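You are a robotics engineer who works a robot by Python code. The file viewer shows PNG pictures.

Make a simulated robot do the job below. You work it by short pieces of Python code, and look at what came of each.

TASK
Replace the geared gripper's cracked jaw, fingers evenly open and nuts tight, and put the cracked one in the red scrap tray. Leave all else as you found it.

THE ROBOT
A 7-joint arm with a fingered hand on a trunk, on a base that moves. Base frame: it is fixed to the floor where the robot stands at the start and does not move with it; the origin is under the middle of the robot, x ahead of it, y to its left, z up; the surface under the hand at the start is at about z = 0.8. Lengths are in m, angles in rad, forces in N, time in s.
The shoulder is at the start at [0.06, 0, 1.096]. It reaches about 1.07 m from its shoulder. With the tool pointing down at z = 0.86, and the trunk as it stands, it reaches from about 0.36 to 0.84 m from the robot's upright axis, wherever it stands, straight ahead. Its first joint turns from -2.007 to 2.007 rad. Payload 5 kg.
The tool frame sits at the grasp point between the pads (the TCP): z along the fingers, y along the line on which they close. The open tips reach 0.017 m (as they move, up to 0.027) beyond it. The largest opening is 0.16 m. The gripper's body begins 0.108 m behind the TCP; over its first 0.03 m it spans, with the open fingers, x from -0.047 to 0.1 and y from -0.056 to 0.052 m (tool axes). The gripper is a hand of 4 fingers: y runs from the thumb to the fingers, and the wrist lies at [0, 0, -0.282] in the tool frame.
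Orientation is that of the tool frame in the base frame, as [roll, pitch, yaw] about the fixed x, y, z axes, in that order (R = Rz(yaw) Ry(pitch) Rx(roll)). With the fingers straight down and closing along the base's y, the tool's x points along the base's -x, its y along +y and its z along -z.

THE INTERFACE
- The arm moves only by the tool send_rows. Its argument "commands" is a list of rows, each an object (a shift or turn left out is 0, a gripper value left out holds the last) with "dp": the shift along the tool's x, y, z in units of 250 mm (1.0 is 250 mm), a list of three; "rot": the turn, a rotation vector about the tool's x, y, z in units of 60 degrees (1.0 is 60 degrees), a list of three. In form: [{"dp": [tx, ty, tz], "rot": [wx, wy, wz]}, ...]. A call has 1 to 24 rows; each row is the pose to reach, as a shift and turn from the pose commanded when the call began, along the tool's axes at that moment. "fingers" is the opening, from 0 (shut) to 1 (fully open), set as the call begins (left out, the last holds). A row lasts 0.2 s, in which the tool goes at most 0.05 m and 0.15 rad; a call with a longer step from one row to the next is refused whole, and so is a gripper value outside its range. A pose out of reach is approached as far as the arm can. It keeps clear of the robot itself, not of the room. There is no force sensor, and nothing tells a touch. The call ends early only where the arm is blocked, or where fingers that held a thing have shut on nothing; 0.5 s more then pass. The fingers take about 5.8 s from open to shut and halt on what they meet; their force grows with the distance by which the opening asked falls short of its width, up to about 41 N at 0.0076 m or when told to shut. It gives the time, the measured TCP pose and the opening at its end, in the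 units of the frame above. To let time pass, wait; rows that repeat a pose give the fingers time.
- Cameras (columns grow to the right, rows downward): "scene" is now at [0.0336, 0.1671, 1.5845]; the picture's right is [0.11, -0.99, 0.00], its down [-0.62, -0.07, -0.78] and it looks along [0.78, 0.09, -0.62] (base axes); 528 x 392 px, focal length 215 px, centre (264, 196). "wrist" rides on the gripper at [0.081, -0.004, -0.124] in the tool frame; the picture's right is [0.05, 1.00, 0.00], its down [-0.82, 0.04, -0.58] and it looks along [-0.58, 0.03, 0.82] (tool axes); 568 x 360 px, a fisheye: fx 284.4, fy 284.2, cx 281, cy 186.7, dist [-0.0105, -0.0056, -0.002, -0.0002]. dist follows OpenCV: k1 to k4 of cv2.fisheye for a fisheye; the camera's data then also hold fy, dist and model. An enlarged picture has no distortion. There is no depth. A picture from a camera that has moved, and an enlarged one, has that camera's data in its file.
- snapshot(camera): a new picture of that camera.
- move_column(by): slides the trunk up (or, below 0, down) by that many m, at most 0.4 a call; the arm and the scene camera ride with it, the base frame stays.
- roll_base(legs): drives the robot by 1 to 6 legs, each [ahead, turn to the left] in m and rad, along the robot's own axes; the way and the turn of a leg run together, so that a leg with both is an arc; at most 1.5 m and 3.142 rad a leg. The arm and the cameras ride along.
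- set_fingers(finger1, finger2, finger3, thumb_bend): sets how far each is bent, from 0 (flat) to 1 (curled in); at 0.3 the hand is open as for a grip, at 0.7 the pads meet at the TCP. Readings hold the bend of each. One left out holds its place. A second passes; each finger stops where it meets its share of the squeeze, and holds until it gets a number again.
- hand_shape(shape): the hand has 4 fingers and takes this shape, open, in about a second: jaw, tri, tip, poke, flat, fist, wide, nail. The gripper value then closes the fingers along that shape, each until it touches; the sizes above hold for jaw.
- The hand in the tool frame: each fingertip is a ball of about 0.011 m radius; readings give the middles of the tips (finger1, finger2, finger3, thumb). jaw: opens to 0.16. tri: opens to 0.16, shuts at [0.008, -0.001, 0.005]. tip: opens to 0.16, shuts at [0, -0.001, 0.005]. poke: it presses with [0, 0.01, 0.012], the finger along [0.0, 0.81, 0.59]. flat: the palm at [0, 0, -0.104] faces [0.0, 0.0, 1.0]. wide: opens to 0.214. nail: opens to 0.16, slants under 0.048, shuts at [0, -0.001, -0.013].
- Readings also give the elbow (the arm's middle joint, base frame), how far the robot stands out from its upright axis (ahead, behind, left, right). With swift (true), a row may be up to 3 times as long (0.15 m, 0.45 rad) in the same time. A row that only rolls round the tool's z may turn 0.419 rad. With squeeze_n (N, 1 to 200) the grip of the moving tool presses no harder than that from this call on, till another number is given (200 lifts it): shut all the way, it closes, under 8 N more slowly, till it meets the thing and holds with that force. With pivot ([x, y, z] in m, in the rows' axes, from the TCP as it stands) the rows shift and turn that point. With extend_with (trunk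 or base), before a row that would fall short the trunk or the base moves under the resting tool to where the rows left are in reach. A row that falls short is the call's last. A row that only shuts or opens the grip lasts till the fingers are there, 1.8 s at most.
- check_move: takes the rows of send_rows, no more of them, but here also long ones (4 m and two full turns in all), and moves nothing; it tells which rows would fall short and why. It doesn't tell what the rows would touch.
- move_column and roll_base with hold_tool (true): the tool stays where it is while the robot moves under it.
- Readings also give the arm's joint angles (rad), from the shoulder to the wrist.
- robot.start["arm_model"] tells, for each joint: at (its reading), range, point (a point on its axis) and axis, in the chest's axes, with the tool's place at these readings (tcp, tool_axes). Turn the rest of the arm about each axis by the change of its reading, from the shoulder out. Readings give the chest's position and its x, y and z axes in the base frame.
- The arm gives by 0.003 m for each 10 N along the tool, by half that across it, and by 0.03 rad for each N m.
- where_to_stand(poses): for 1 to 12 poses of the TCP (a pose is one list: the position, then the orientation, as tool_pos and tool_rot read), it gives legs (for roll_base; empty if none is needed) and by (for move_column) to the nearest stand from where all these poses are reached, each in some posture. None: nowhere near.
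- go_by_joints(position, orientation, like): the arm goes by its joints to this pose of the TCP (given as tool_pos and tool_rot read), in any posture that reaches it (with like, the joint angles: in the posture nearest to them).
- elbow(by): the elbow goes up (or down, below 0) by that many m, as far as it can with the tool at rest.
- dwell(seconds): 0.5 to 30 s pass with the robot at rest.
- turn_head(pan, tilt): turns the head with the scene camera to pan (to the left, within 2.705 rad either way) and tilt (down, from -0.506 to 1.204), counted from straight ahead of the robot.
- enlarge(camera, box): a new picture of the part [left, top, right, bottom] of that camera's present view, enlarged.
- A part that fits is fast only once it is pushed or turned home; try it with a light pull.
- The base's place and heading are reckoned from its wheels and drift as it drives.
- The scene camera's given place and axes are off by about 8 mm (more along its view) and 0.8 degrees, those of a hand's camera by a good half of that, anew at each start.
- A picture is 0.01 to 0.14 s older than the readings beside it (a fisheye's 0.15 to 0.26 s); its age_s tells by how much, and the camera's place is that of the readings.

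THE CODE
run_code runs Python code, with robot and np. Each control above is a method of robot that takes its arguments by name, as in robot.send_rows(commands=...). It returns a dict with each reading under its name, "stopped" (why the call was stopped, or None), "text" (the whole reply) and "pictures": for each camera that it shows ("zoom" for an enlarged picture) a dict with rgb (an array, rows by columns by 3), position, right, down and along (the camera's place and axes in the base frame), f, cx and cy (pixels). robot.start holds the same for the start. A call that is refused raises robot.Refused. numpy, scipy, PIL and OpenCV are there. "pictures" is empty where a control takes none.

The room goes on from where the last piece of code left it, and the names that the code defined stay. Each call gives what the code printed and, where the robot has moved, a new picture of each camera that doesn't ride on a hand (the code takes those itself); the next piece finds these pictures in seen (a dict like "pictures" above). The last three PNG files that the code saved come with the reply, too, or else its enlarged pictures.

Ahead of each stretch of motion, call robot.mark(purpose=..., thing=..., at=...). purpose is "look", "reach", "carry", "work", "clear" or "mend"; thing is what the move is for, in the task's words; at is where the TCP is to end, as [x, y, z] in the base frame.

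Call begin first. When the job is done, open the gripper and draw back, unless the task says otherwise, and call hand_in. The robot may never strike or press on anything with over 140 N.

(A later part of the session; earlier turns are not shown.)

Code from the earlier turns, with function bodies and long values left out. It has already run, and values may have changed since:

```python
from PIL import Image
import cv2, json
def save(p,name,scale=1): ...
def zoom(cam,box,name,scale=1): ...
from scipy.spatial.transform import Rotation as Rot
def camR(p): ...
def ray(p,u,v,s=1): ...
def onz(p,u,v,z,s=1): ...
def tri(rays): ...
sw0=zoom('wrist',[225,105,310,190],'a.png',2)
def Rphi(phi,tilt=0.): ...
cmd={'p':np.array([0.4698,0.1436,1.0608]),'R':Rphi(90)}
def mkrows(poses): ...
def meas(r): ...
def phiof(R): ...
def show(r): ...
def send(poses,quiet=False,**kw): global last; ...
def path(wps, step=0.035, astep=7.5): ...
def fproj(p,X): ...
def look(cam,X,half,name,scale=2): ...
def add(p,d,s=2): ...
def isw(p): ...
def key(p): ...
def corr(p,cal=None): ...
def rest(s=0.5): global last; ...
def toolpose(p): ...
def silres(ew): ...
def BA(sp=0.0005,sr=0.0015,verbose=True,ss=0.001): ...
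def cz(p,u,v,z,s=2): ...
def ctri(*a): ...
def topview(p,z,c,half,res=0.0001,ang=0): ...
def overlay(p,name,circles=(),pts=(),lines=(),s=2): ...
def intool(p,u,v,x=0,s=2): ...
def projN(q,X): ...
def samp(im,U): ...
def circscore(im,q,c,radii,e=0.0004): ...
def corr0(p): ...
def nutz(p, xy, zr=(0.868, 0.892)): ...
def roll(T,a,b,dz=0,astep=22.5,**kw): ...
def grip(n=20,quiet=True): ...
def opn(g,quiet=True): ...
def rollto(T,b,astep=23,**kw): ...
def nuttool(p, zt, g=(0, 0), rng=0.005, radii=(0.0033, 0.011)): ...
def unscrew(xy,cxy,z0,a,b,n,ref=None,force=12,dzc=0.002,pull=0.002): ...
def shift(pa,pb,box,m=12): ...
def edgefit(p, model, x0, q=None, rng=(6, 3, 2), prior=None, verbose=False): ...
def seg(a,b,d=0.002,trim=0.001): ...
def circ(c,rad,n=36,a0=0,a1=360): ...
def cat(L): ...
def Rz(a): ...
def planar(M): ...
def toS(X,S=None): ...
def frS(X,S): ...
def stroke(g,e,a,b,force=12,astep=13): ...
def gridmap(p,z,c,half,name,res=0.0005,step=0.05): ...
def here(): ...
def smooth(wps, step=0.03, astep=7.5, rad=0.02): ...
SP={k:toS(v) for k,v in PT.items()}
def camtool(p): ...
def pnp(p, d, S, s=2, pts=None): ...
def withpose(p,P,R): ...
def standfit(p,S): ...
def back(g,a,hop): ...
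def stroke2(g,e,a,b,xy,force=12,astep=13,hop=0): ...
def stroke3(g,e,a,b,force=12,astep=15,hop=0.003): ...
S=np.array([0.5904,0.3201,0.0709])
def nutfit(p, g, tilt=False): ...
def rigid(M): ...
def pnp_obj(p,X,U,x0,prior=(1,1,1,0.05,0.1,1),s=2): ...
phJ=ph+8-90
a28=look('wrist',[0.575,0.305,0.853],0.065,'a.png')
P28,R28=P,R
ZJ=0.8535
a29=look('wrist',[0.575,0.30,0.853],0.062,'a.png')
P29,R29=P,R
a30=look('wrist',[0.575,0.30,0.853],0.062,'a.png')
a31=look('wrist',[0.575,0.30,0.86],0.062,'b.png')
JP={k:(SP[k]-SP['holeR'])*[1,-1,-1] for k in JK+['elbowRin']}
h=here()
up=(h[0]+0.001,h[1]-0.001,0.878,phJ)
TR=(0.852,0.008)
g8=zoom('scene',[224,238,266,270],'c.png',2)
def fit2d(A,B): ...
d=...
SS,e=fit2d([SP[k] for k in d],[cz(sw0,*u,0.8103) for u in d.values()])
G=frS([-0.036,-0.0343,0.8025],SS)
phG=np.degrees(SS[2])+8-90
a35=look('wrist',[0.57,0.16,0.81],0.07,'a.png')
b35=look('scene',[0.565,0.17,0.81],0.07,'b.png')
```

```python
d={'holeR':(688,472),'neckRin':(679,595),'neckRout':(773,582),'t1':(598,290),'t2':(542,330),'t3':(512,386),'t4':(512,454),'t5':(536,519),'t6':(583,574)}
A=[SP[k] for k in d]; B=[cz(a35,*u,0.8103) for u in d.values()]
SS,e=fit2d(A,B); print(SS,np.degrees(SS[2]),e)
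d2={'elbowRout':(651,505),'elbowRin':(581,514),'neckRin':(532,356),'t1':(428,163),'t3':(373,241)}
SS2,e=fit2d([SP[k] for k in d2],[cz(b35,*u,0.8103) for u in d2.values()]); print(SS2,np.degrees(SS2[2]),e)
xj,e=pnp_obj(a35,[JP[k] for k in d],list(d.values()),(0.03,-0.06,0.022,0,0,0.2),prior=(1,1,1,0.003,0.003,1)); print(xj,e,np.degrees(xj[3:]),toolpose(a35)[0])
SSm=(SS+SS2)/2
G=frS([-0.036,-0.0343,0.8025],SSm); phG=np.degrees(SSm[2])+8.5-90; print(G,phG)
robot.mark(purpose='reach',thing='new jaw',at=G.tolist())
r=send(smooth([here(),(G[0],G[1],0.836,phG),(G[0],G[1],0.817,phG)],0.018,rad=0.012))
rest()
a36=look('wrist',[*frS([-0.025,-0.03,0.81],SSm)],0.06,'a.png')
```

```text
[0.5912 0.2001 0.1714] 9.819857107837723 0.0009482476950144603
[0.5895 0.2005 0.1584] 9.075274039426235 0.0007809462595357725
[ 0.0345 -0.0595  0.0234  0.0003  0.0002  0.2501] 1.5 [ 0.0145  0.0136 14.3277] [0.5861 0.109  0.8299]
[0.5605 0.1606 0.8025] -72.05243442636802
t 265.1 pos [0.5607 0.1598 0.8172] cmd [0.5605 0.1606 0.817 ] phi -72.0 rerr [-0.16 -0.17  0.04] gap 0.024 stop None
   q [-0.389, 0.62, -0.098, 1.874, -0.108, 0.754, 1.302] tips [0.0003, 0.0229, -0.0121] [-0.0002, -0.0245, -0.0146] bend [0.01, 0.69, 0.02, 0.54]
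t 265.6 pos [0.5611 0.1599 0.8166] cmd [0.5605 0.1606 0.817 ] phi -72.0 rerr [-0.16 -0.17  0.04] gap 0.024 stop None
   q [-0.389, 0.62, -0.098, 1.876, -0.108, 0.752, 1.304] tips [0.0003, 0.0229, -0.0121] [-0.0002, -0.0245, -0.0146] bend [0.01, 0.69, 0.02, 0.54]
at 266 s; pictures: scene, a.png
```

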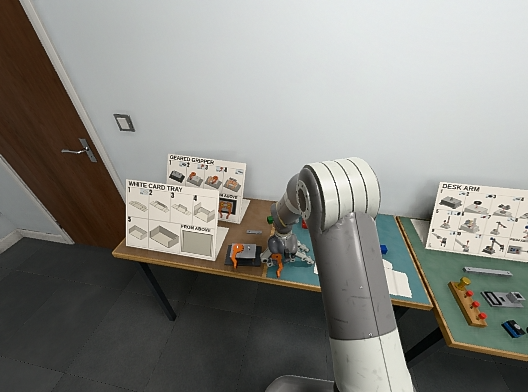

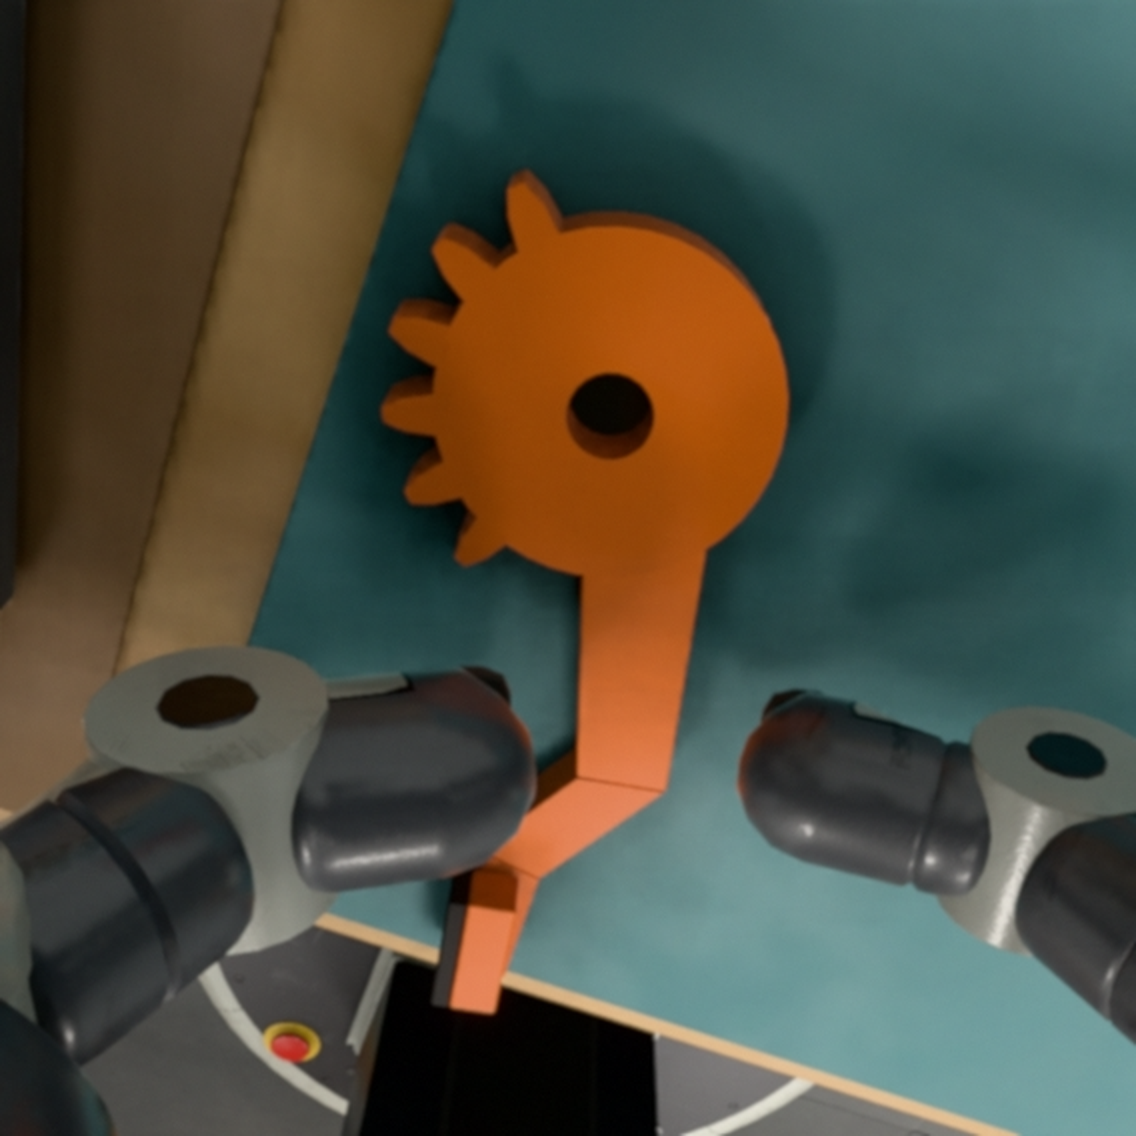

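```python
d={'holeR':(610,416),'neckRin':(583,576),'neckRout':(707,550),'t1':(515,182),'t2':(436,244),'t3':(390,326),'t4':(382,413),'t5':(407,498),'t6':(459,563),'elbowRin':(578,777),'elbowRout':(667,791),'tipRtop':(496,1015)}
xj,e=pnp_obj(a36,[JP[k] for k in d],list(d.values()),(0.038,-0.006,0.006,0,0,0.15),prior=(1,1,1,0.003,0.003,1)); print(xj,e,np.degrees(xj[3:]),toolpose(a36)[0])
gp=xj[:3]+Rot.from_rotvec(xj[3:]).as_matrix()@np.array([-0.036,0.0103,0.008]); print('grip point in tool',gp)
tg=cmd['p']+cmd['R']@gp+[0,0,-0.0007]; print(tg)
r=send(path([here(),(*tg,phG)],0.004))
r=grip(10,False); rest()
a37=look('wrist',[*frS([-0.025,-0.03,0.81],SSm)],0.06,'a.png')
J2=frS([-0.036,-0.0343,0.8455],S)
robot.mark(purpose='carry',thing='new jaw',at=[J2[0],J2[1],0.849])
h=here(); r=send(path([h,(h[0],h[1],h[2]+0.008,h[3])],0.004)+path([(h[0],h[1],h[2]+0.008,h[3]),(h[0],h[1],h[2]+0.03,h[3])],0.008))
a38=look('wrist',[*frS([-0.025,-0.03,0.84],SSm)],0.06,'b.png')
```

```text
[ 0.0372 -0.0056  0.0067 -0.0002 -0.0006  0.146 ] 1.5 [-0.0141 -0.0348  8.3655] [0.5609 0.1592 0.8156]
grip point in tool [ 0.0001 -0.0007  0.0147]
[0.5603 0.1612 0.8016]
t 266.7 pos [0.5605 0.1601 0.8008] cmd [0.5603 0.1612 0.8016] phi -72.0 rerr [-0.16 -0.17  0.04] gap 0.0241 stop None
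   q [-0.389, 0.649, -0.094, 1.878, -0.094, 0.717, 1.311] tips [0.0003, 0.0229, -0.0121] [-0.0002, -0.0245, -0.0146] bend [0.01, 0.69, 0.02, 0.54]
t 268.2 pos [0.5595 0.1596 0.8028] cmd [0.5603 0.1612 0.8016] phi -72.0 rerr [-0.38 -0.42  0.1 ] gap 0.0077 stop None
   q [-0.394, 0.648, -0.099, 1.878, -0.099, 0.717, 1.316] tips [0.0, 0.013, -0.0119] [0.0003, -0.0182, -0.0151] bend [0.09, 0.73, 0.09, 0.58]
t 268.7 pos [0.5604 0.1585 0.8038] cmd [0.5603 0.1612 0.8016] phi -72.1 rerr [-0.69 -0.22 -0.01] gap 0.007 stop None
   q [-0.398, 0.646, -0.103, 1.874, -0.103, 0.724, 1.319] tips [0.0, 0.013, -0.0119] [0.0003, -0.0182, -0.0151] bend [0.1, 0.73, 0.12, 0.58]
t 270.1 pos [0.5612 0.1599 0.8311] cmd [0.5603 0.1612 0.8316] phi -72.1 rerr [-0.    0.12 -0.07] gap 0.0047 stop None
   q [-0.389, 0.593, -0.099, 1.874, -0.113, 0.789, 1.288] tips [-0.0003, 0.0124, -0.011] [-0.0006, -0.0164, -0.013] bend [0.24, 0.73, 0.25, 0.59]
at 270 s; pictures: scene, a.png, b.png
```

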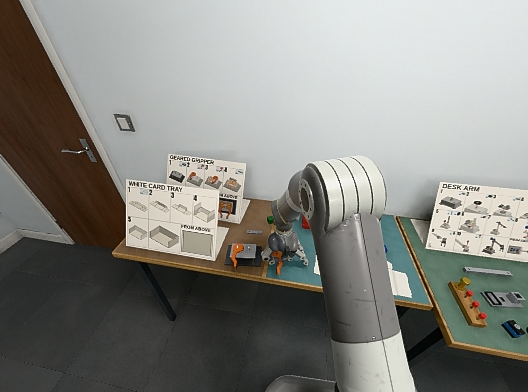

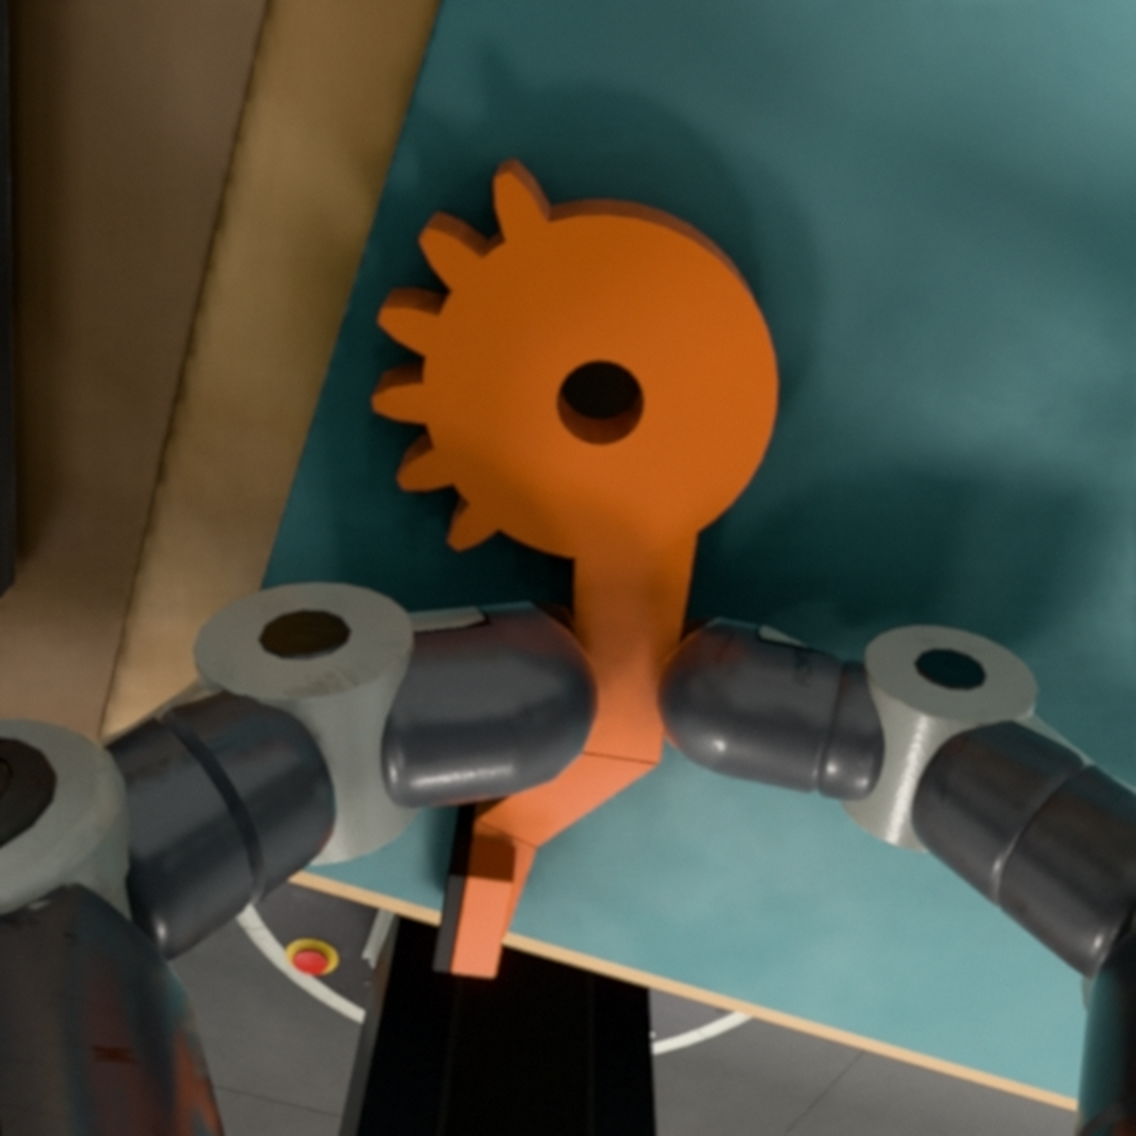

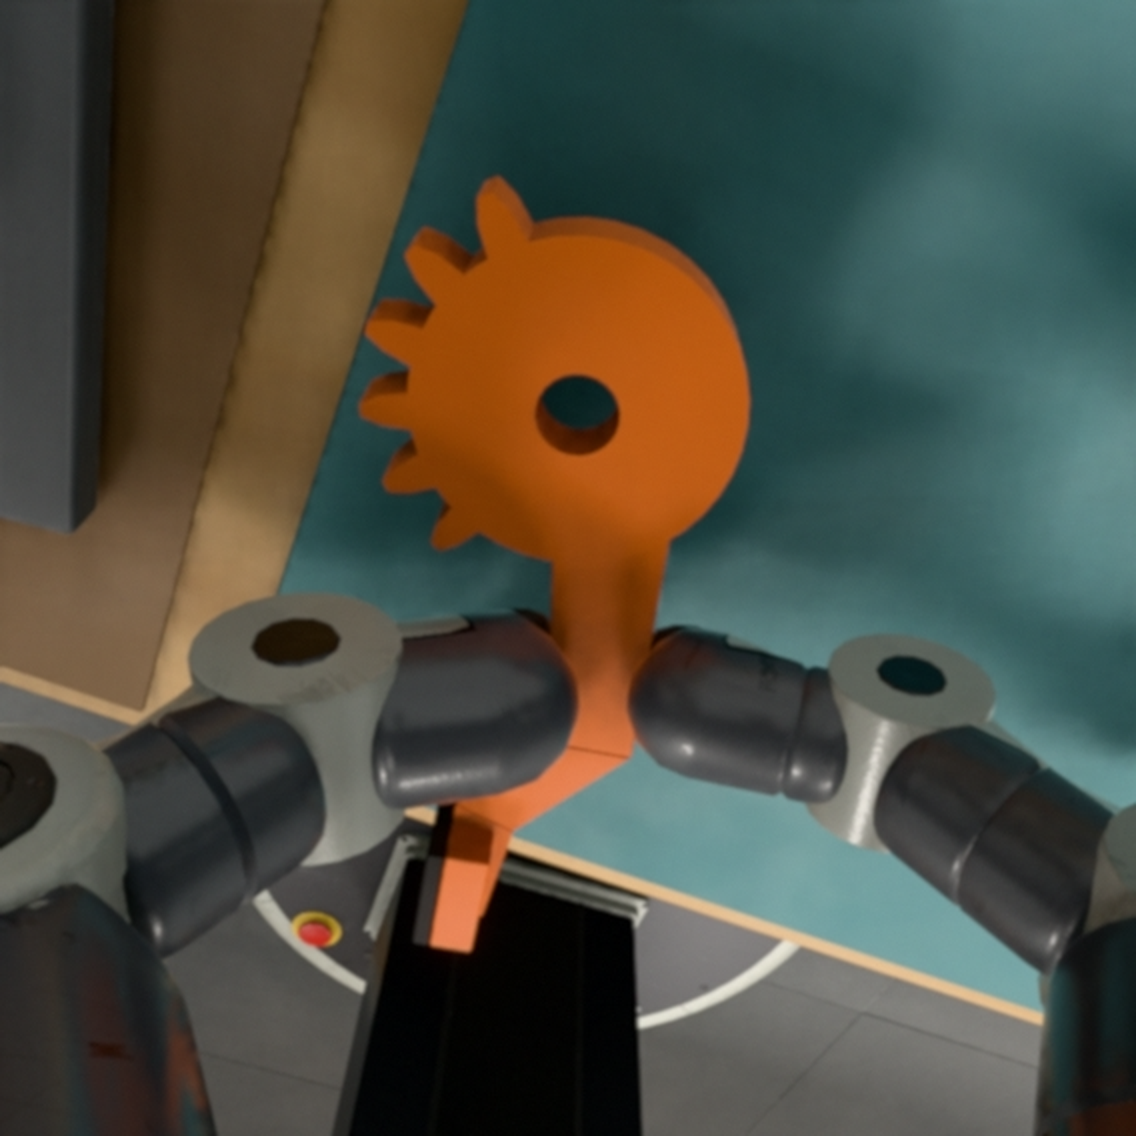

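```python
def jawmodel(g):
    r0,rh,a0,h0,h1,h2,h3,rt=g[:8]; L=[circ((0,0,0),rh,36),circ((0,0,0),r0,60,-22,128),circ((0,0,0),r0,10,182,204)]
    for k in range(6):
        R=Rz(-np.radians(33.75+22.5*k)+a0)
        for sg in (1,-1):
            pr=[R@np.array(v) for v in ((0.0208,sg*h0,0),(0.0226,sg*h1,0),(0.0245,sg*h2,0),(rt,sg*h3,0))]
            L+=[seg(pr[i],pr[i+1],1,0.0005) for i in range(3)]
        L.append(seg(R@[rt,-h3,0],R@[rt,h3,0],1,0.0004))
    v=np.array(g[8:]).reshape(-1,2); z=[0]*6+[-0.008]*3; V=np.c_[v,z]
    def sg(i,j,n):
        t=np.linspace(0.08,0.92,n)[:,None]; d=V[j]-V[i]; return V[i]+t*d,np.tile(d/np.linalg.norm(d),(n,1))
    L+=[sg(0,2,20),sg(1,3,20),sg(2,4,12),sg(3,5,12),sg(6,7,14),sg(7,8,8)]
    return cat(L)
xj36=xj.copy(); q36=camtool(a36); R36=Rot.from_rotvec(xj36[3:]).as_matrix()
def injaw(u,v,z=0):
    o,dd=ray(q36,u,v,2); o=R36.T@(o-xj36[:3]); dd=R36.T@dd; return (o+dd*(z-o[2])/dd[2])[:2]
g=np.r_[0.0208,0.005,0,0.0023,0.0023,0.0018,0.0007,0.0266,np.ravel([injaw(583,576),injaw(707,550),injaw(578,777),injaw(667,791),injaw(478,868),injaw(539,877),injaw(515,910,-0.008),injaw(496,1015,-0.008),injaw(450,1010,-0.008)])]
def m36(y):
    M=jawmodel(y[2:]); return M[0]@R36.T+xj36[:3]+[y[0],y[1],0],M[1]@R36.T
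y,ok=edgefit(a36,m36,np.r_[0,0,g],q36,rng=(2.5,2,1.5),prior=[0.001]*4+[0.02]+[0.0004]*(len(g)-3)); print(y,ok); JAW=jawmodel(y[2:])
PR=(1,1,1,0.3,0.3,1)
print('flat',edgefit(a36,rigid(JAW),xj36,q36,rng=(2.5,2,1.5),prior=PR))
d={'holeR':(577,414),'neckRin':(553,561),'neckRout':(671,541),'t1':(483,186),'t2':(409,248),'t3':(366,328),'t4':(360,410),'t5':(385,488),'t6':(436,547),'elbowRout':(631,757),'tipRtop':(473,953)}
xj,e=pnp_obj(a38,[JP[k] for k in d],list(d.values()),(0.038,-0.006,-0.005,0,0,0.15),prior=PR); print(xj,e,np.degrees(xj[3:]))
xj,ok=edgefit(a38,rigid(JAW),xj,camtool(a38),rng=(2.5,2,1.5),prior=PR); print(xj,ok,np.degrees(xj[3:]))
def draw(p,name,sets,q=None,s=2):
    q=q or camtool(p); im=cv2.resize(np.asarray(p['rgb']).astype(np.uint8),None,fx=s,fy=s,interpolation=cv2.INTER_CUBIC)
    for X,c in zip(sets,[(0,255,255),(0,255,0),(255,0,255),(255,255,0)]):
        for u in projN(q,X)*s: cv2.circle(im,(int(u[0]),int(u[1])),1,c,-1)
    Image.fromarray(im).save(name)
draw(a38,'a.png',[rigid(JAW)(xj)[0]])
```

```text
[-0.0001  0.0001  0.0207  0.0051  0.0059  0.0025  0.0023  0.0019  0.0009  0.0267 -0.0208  0.0007 -0.0142  0.0152 -0.0513  0.0056 -0.0518  0.0188 -0.0716
 -0.0056 -0.0716  0.0039 -0.0715  0.0003 -0.0937  0.0009 -0.094  -0.0061] (263, 276)
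flat (array([ 0.0371, -0.0055,  0.0067, -0.0014,  0.0002,  0.146 ]), (263, 276))
[ 0.0382 -0.007  -0.0061 -0.0326  0.0377  0.1474] 1.5 [-1.867   2.16    8.4468]
[ 0.0379 -0.0069 -0.0059 -0.0339  0.0393  0.149 ] (232, 276) [-1.9419  2.2537  8.5385]
at 270 s; pictures: a.png
```

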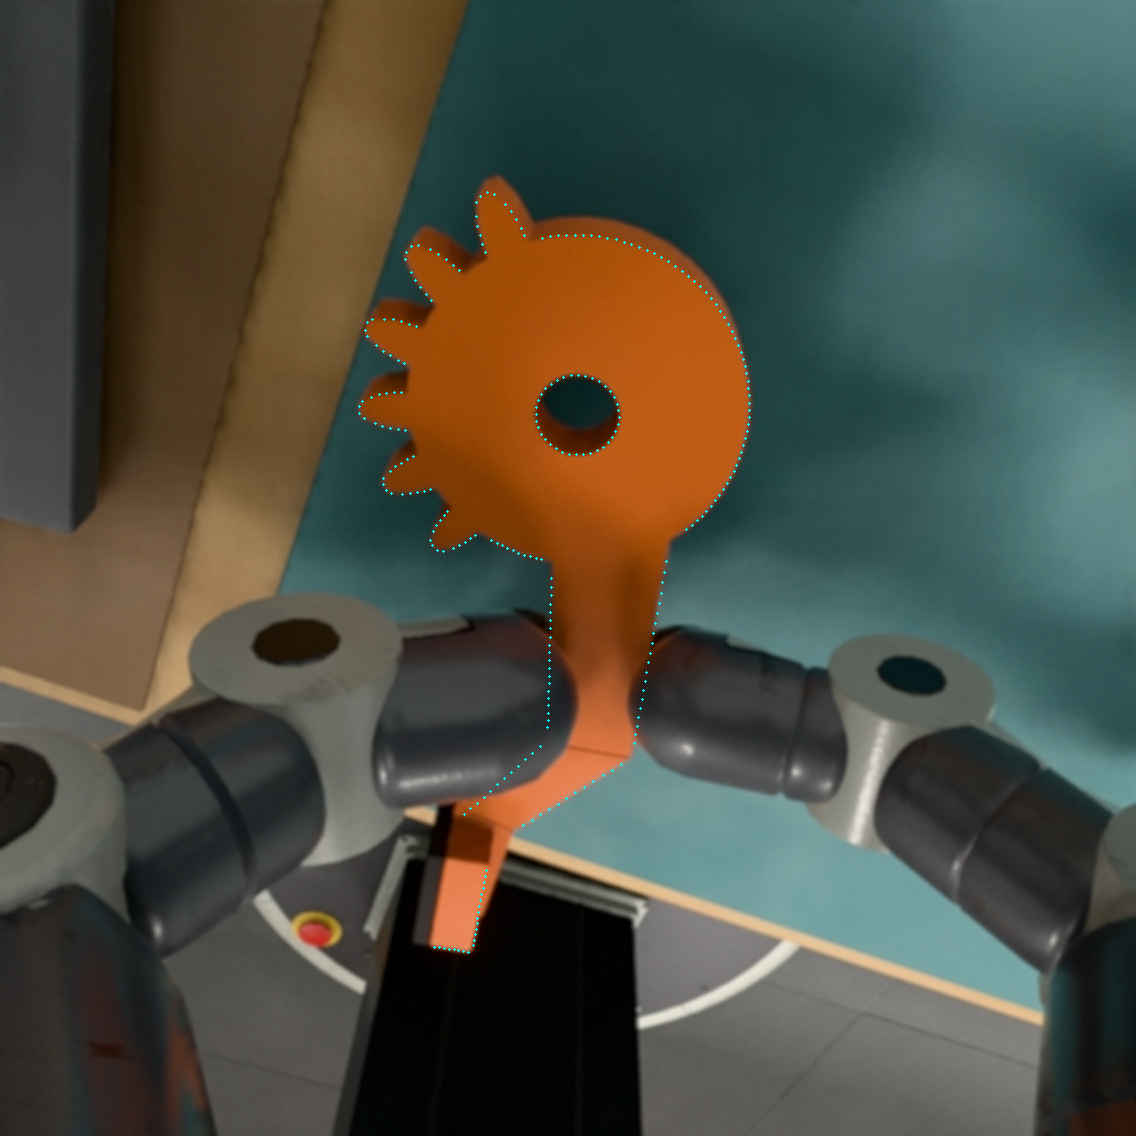

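```python
gy=y[2:].copy()
def leftjaw():
    r0,rh,a0,h0,h1,h2,h3,rt=gy[:8]; L=[circ((0,0,0),r0,60,-32,128),circ((0,0,0),r0,14,182,214)]
    for k in range(5):
        R=Rz(-np.radians(45+22.5*k))
        for sg in (1,-1):
            pr=[R@np.array(v) for v in ((0.0208,sg*h0,0),(0.0226,sg*h1,0),(0.0245,sg*h2,0),(rt,sg*h3,0))]
            L+=[seg(pr[i],pr[i+1],1,0.0005) for i in range(3)]
    V=np.c_[gy[8:16].reshape(-1,2),np.zeros(4)]; L+=[seg(V[0],V[2],0.0015),seg(V[1],V[3],0.0015)]
    return cat(L)
LJ=leftjaw()
def standmodel(e):
    u0,u1,v0,v1=e[:4]; c=[(u0,v0,0.8452),(u1,v0,0.8452),(u1,v1,0.8452),(u0,v1,0.8452)]
    return cat([seg(c[i],c[(i+1)%4],0.003) for i in range(4)]+[circ((0,0.024,0.868),0.002,20),circ((0,-0.024,0.868),0.002,20)])
SM=standmodel((-0.0416,0.0277,-0.0517,0.0517))
def locate(p,P0=None,R0=None,la=0.,rng=(7,4,2.5,1.5),M=None,left=True):
    M=M or SM
    Pr,Rr=toolpose(p)
    x0=np.r_[np.zeros(3) if P0 is None else P0-Pr,np.zeros(3) if R0 is None else Rot.from_matrix(R0@Rr.T).as_rotvec(),la]
    def model(x):
        R=Rot.from_rotvec(x[3:6]).as_matrix()@Rr; A=Rz(S[2])
        X,T=cat([M,(LJ[0]@Rz(x[6]).T+[0,0.024,ZJ],LJ[1]@Rz(x[6]).T)]) if left else M
        return (X@A.T+[S[0],S[1],0]-Pr-x[:3])@R,T@A.T@R
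    x,ok=edgefit(p,model,x0,camtool(p),rng=rng,prior=(0.003,0.003,0.003,0.002,0.002,0.02,0.03))
    return Pr+x[:3],Rot.from_rotvec(x[3:6]).as_matrix()@Rr,x[6],ok,model(x)[0]
for p,Pp in ((a28,P28),(a29,P29),(a30,None),(a31,None)):
    P,R,la,ok,X=locate(p); print(P,Pp,phiof(R),np.degrees(la),ok)
P,R,la,ok,X=locate(a29); xx,ok=edgefit(a29,rigid(JAW),(0.0387,-0.0062,-0.0087,0,0,0.14),camtool(a29),rng=(4,2.5,1.5),prior=PR)
FL=np.diag([1.,-1,-1])
def jawin(P,R,x):
    Rj=Rz(S[2]).T@R@Rot.from_rotvec(x[3:]).as_matrix()@FL; top=toS(P+R@x[:3],S)
    return top-[0,-0.024,ZJ],top+Rj@[0,0,-0.008]-[0,-0.024,ZJ-0.008],Rot.from_matrix(Rj).as_rotvec()
t,b,w_=jawin(P,R,xx); print('old jaw',t*1000,np.degrees(w_),ok)
def line(p1,R1,step=0.03,astep=7,start=None):
    p0,R0=start or (cmd['p'],cmd['R']); w=Rot.from_matrix(R1@R0.T).as_rotvec(); n=int(max(1,np.ceil(np.linalg.norm(p1-p0)/step),np.ceil(np.degrees(np.linalg.norm(w))/astep)))
    return [(p0+(p1-p0)*i/n,Rot.from_rotvec(w*i/n).as_matrix()@R0) for i in range(1,n+1)]
Rt=Rz(S[2])@FL@Rot.from_rotvec(xj[3:]).as_matrix().T; Pt=frS([0,-0.024,0.8805],S)-Rt@xj[:3]; print(Pt,phiof(Rt))
h=here(); rows=smooth([h,(h[0],h[1]+0.003,0.895,h[3]),(Pt[0],Pt[1],0.902,phiof(Rt)),(*Pt,phiof(Rt))],0.022)
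dR=Rot.from_matrix(Rt@Rphi(phiof(Rt)).T).as_rotvec()
r=send([(p,Rot.from_rotvec(dR*min(1,1.4*(i+1)/len(rows))).as_matrix()@R) for i,(p,R) in enumerate(rows)])
rest()
def jawlook():
    global xj,aJ
    aJ=look('wrist',[0.572,0.305,0.5*(cmd['p'][2]+0.86)],0.066,'a.png')
    P,R,la,ok,X=locate(aJ); xj,ok2=edgefit(aJ,rigid(JAW),xj,camtool(aJ),rng=(5,2.5,1.5),prior=PR); t,b,w_=jawin(P,R,xj)
    print('true-cmd',((P-cmd['p'])*1000).round(2),'left',np.degrees(la).round(2),ok,'\ninhand',(xj[:3]*1000).round(2),np.degrees(xj[3:]).round(2),ok2,'\nhole top',(t*1000).round(2),'bottom',(b*1000).round(2),'turn',np.degrees(w_).round(2))
    draw(aJ,'a.png',[X,rigid(JAW)(xj)[0]]); return t,b,w_,la
t,b,w_,la=jawlook()
```

```text
[0.556  0.2827 0.8767] [0.5556 0.2827 0.8765] -77.97986908012179 -0.08797198738740387 (260, 333)
[0.5558 0.2822 0.8449] [0.5555 0.2821 0.8449] -77.87170673669819 0.08551541405568648 (240, 333)
[0.5552 0.2821 0.8455] None -78.0256486997827 -0.1884560549156449 (231, 333)
[0.5554 0.2835 0.8588] None -78.14374330785361 0.2749422580340831 (231, 333)
old jaw [ 0.0078 -0.0184 -0.3668] [0.0837 0.1102 0.412 ] (227, 276)
[0.5564 0.2813 0.8758] -77.4358656939939
t 272.6 pos [0.5568 0.2826 0.875 ] cmd [0.5564 0.2813 0.8758] phi -77.2 rerr [ 0.13 -0.07  0.25] gap 0.0047 stop None
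   q [-0.543, 0.621, -0.066, 1.676, -0.162, 1.021, 1.491] tips [-0.0003, 0.0124, -0.011] [-0.0006, -0.0164, -0.013] bend [0.27, 0.73, 0.26, 0.59]
t 273.1 pos [0.5569 0.2824 0.8752] cmd [0.5564 0.2813 0.8758] phi -77.2 rerr [ 0.13 -0.07  0.19] gap 0.0047 stop None
   q [-0.541, 0.62, -0.065, 1.677, -0.162, 1.019, 1.491] tips [-0.0003, 0.0124, -0.011] [-0.0006, -0.0164, -0.013] bend [0.27, 0.73, 0.26, 0.59]
true-cmd [-0.97  0.52 -2.24] left 0.1 (219, 333) 
inhand [37.75 -6.98 -5.39] [-2.62  2.12  8.44] (217, 276) 
hole top [-1.03  0.51 24.47] bottom [-1.03  0.49 24.47] turn [-0.15 -0.01 -0.05]
at 273 s; pictures: scene, a.png
```

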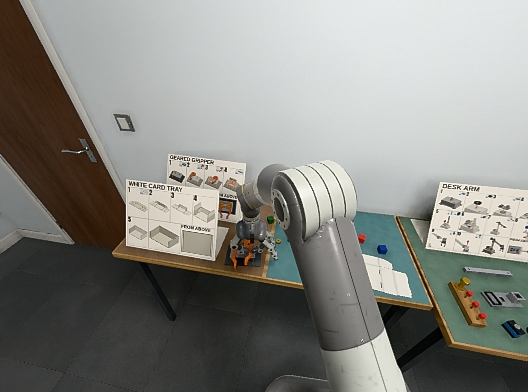

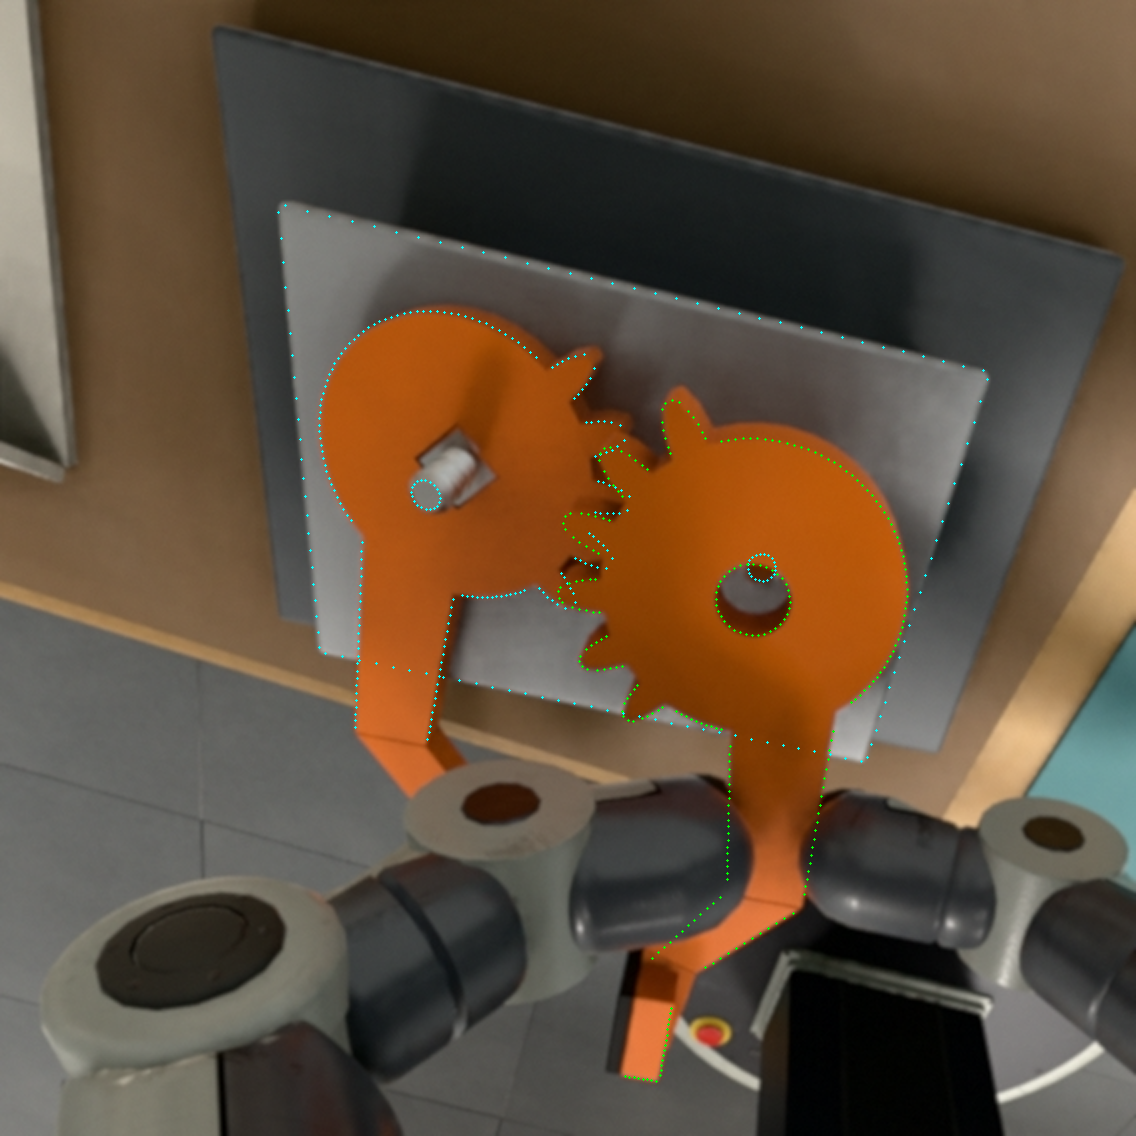

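```python
def jawmove(t,w_,z,yaw=0.3,gain=1,step=0.004,rot=True):
    dp=Rz(S[2])@np.array([-t[0]*gain,-t[1]*gain,z-t[2]])
    dR=Rot.from_rotvec(Rz(S[2])@(np.array([0,0,np.radians(yaw)])-w_)*(1 if rot else 0)).as_matrix()
    H=cmd['p']+cmd['R']@xj[:3]+dp; R1=dR@cmd['R']
    return send(line(H-R1@xj[:3],R1,step))
jawmove(b,w_,0.0108); rest(); t,b,w_,la=jawlook()
```

```text
t 274.3 pos [0.558  0.281  0.8609] cmd [0.5576 0.2807 0.8621] phi -77.3 rerr [-0.03 -0.09 -0.21] gap 0.0047 stop None
   q [-0.539, 0.642, -0.065, 1.679, -0.15, 0.991, 1.494] tips [-0.0003, 0.0124, -0.011] [-0.0006, -0.0164, -0.013] bend [0.27, 0.73, 0.26, 0.59]
t 274.8 pos [0.558  0.2811 0.8609] cmd [0.5576 0.2807 0.8621] phi -77.2 rerr [-0.03 -0.09 -0.16] gap 0.0047 stop None
   q [-0.539, 0.642, -0.065, 1.679, -0.15, 0.99, 1.494] tips [-0.0003, 0.0124, -0.011] [-0.0006, -0.0164, -0.013] bend [0.27, 0.73, 0.26, 0.59]
true-cmd [-0.28  0.06 -1.31] left 0.58 (242, 333) 
inhand [37.85 -6.94 -5.81] [-2.62  2.34  8.42] (223, 276) 
hole top [ 0.76 -0.45 12.06] bottom [ 0.78 -0.49 12.06] turn [-0.26 -0.17  0.41]
at 275 s; pictures: scene, a.png
```

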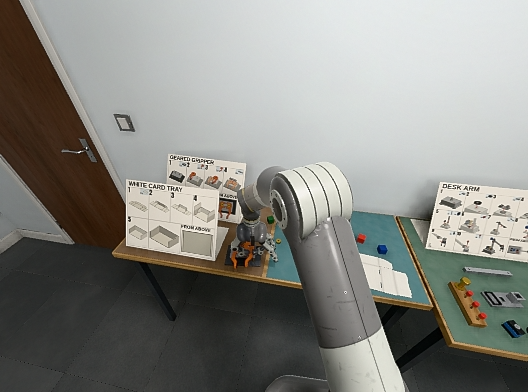

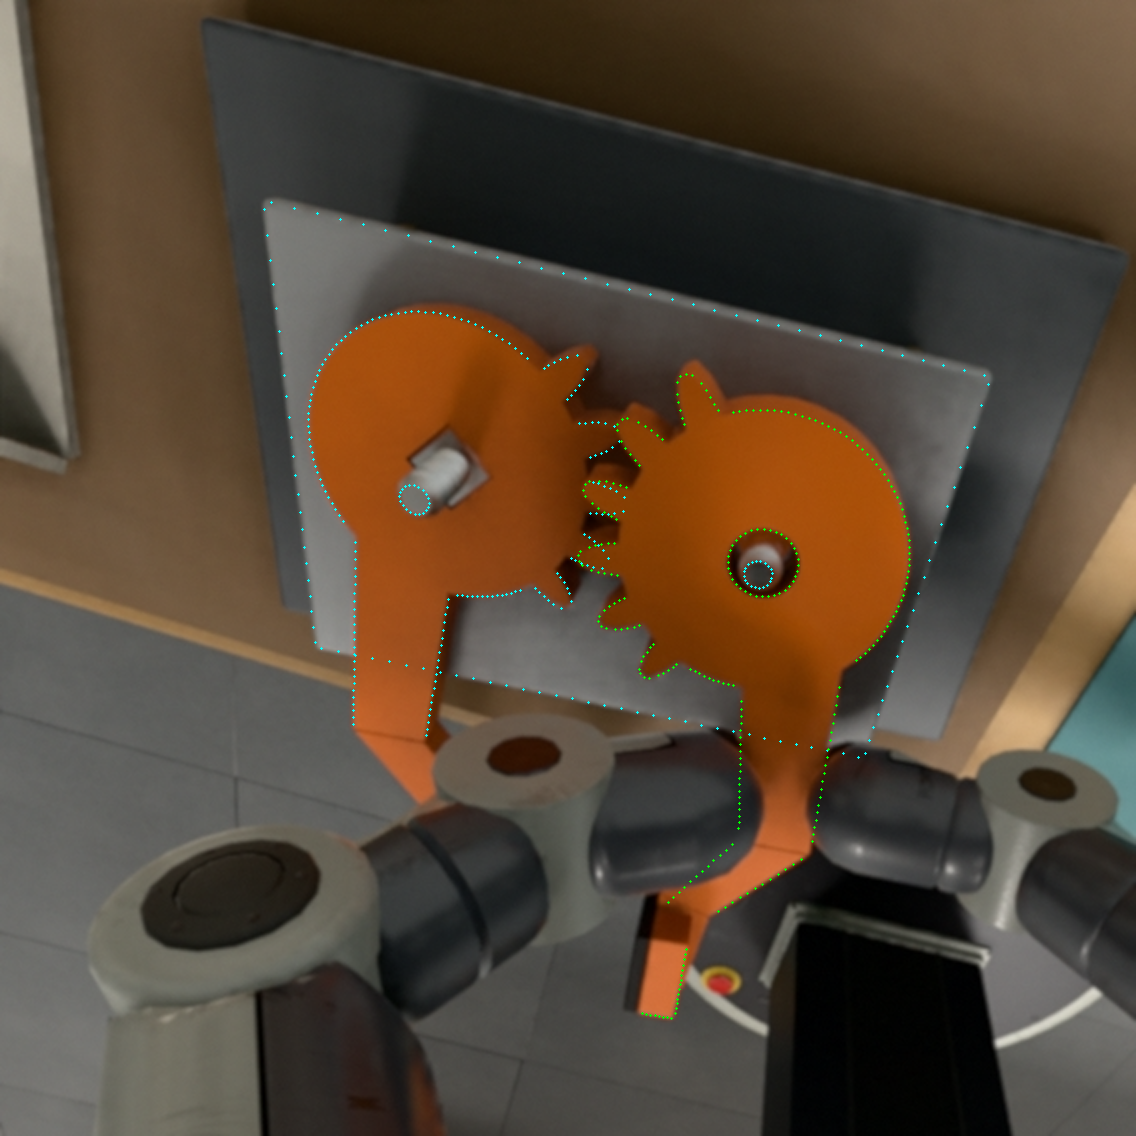

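```python
jawmove(b,w_,0.0093,gain=0.9,rot=False,step=0.002); rest(); t,b,w_,la=jawlook()
```

```text
t 275.5 pos [0.5583 0.2813 0.859 ] cmd [0.5569 0.2811 0.8593] phi -77.2 rerr [-0.05  0.02 -0.16] gap 0.0047 stop None
   q [-0.539, 0.648, -0.065, 1.679, -0.148, 0.984, 1.496] tips [-0.0003, 0.0124, -0.011] [-0.0006, -0.0164, -0.013] bend [0.27, 0.73, 0.26, 0.59]
t 276.0 pos [0.5583 0.2812 0.8591] cmd [0.5569 0.2811 0.8593] phi -77.2 rerr [-0.07 -0.16 -0.1 ] gap 0.0047 stop None
   q [-0.539, 0.648, -0.065, 1.681, -0.148, 0.984, 1.496] tips [-0.0003, 0.0124, -0.011] [-0.0006, -0.0164, -0.013] bend [0.27, 0.73, 0.26, 0.59]
true-cmd [ 0.44 -0.07 -1.34] left 0.51 (240, 333) 
inhand [37.84 -6.93 -5.78] [-2.43  2.32  8.42] (228, 276) 
hole top [ 0.78 -0.27  9.18] bottom [ 0.8  -0.3   9.18] turn [-0.21 -0.1   0.28]
at 276 s; pictures: scene, a.png
```

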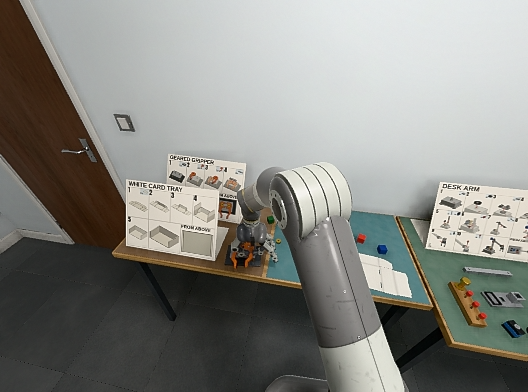

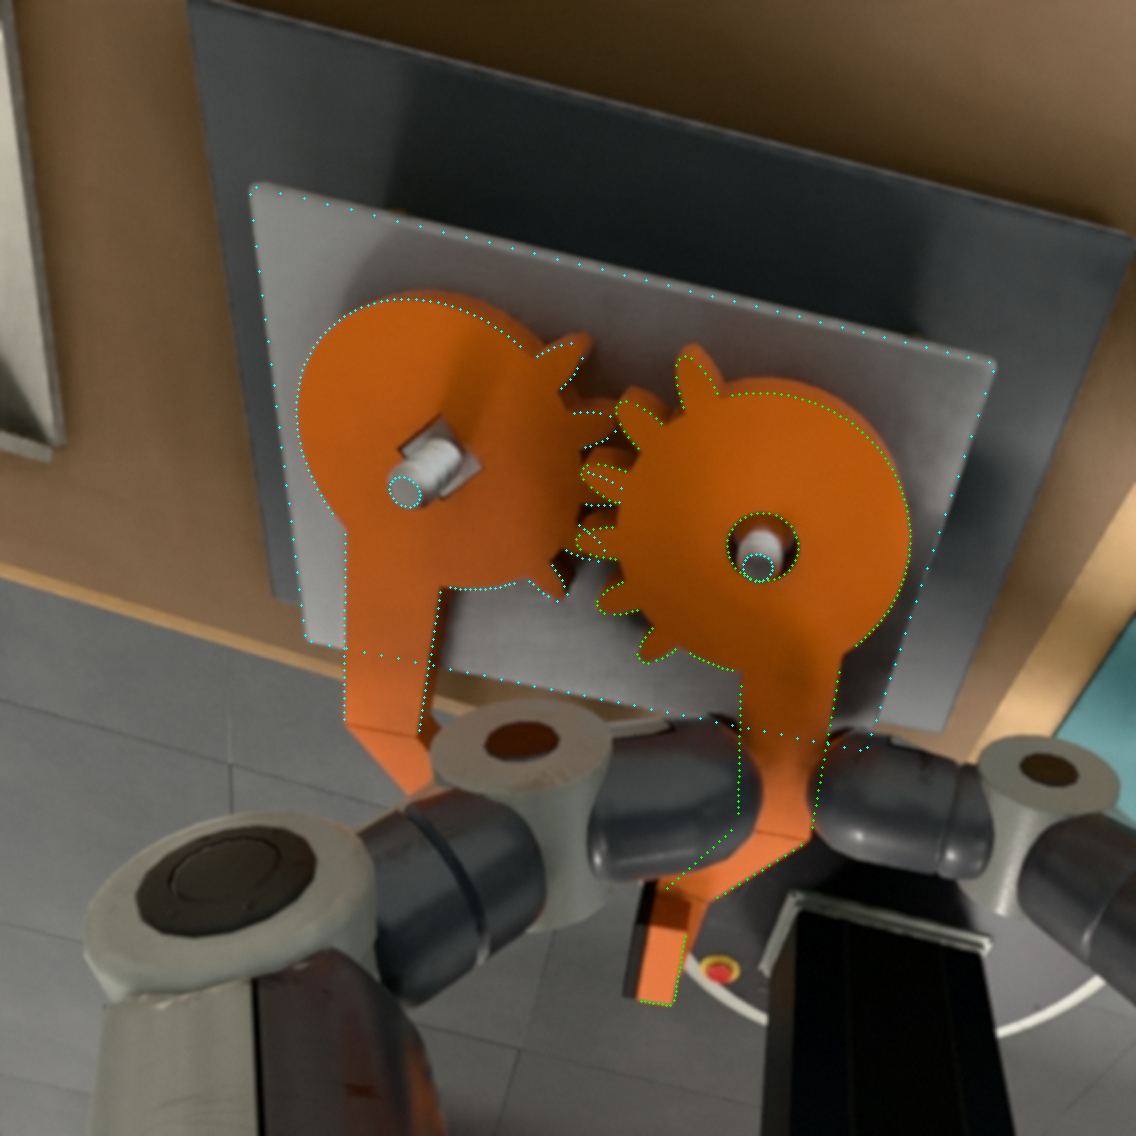

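```python
jawmove(b,w_,0.0087,gain=1.0,rot=False,step=0.002); rest(); t,b,w_,la=jawlook()
```

```text
t 276.4 pos [0.5569 0.2809 0.8585] cmd [0.556  0.2813 0.8588] phi -77.2 rerr [-0.07 -0.16 -0.1 ] gap 0.0047 stop None
   q [-0.539, 0.646, -0.065, 1.684, -0.147, 0.981, 1.497] tips [-0.0003, 0.0124, -0.011] [-0.0006, -0.0164, -0.013] bend [0.27, 0.73, 0.26, 0.59]
t 276.9 pos [0.557  0.281  0.8585] cmd [0.556  0.2813 0.8588] phi -77.2 rerr [-0.07 -0.16 -0.1 ] gap 0.0047 stop None
   q [-0.539, 0.646, -0.065, 1.682, -0.147, 0.981, 1.497] tips [-0.0003, 0.0124, -0.011] [-0.0006, -0.0164, -0.013] bend [0.27, 0.73, 0.26, 0.59]
true-cmd [ 0.38 -0.29 -1.15] left 0.53 (252, 333) 
inhand [37.85 -6.94 -5.87] [-2.56  2.38  8.43] (236, 276) 
hole top [-0.11 -0.11  9.  ] bottom [-0.08 -0.15  9.  ] turn [-0.25 -0.18  0.4 ]
at 277 s; pictures: scene, a.png
```

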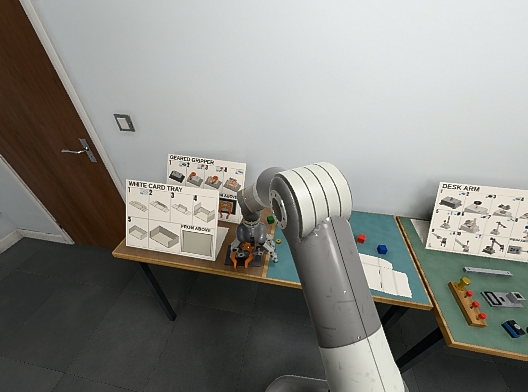

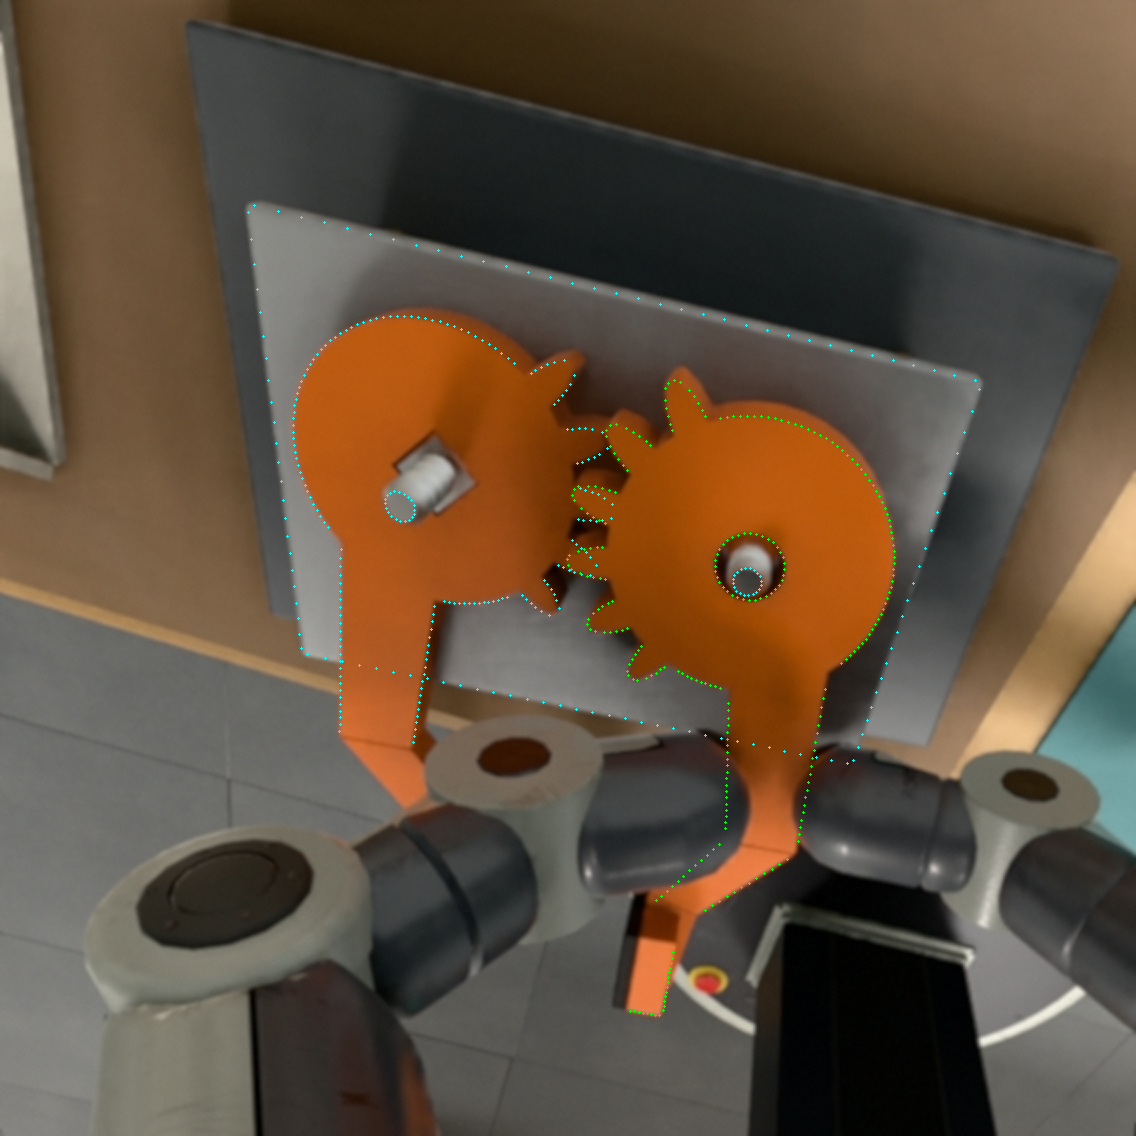

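```python
jawmove(b,w_,0.005,gain=1.0,rot=False,step=0.0012); rest(); t,b,w_,la=jawlook()
```

```text
t 277.8 pos [0.5564 0.2817 0.8561] cmd [0.5561 0.2815 0.8548] phi -77.3 rerr [-0.07 -0.16 -0.21] gap 0.0048 stop None
   q [-0.539, 0.651, -0.063, 1.684, -0.145, 0.976, 1.499] tips [-0.0003, 0.0124, -0.011] [-0.0006, -0.0164, -0.013] bend [0.27, 0.73, 0.26, 0.59]
t 278.3 pos [0.5563 0.2817 0.8559] cmd [0.5561 0.2815 0.8548] phi -77.3 rerr [-0.07 -0.16 -0.21] gap 0.0048 stop None
   q [-0.539, 0.651, -0.063, 1.684, -0.145, 0.974, 1.499] tips [-0.0003, 0.0124, -0.011] [-0.0006, -0.0164, -0.013] bend [0.27, 0.73, 0.26, 0.59]
true-cmd [ 0.3  -0.17 -0.24] left 0.51 (241, 333) 
inhand [37.64 -6.92 -7.17] [-2.34  4.63  8.56] (232, 276) 
hole top [-0.22  0.03  7.16] bottom [0.1  0.04 7.16] turn [ 0.05 -2.33  0.15]
at 278 s; pictures: scene, a.png
```

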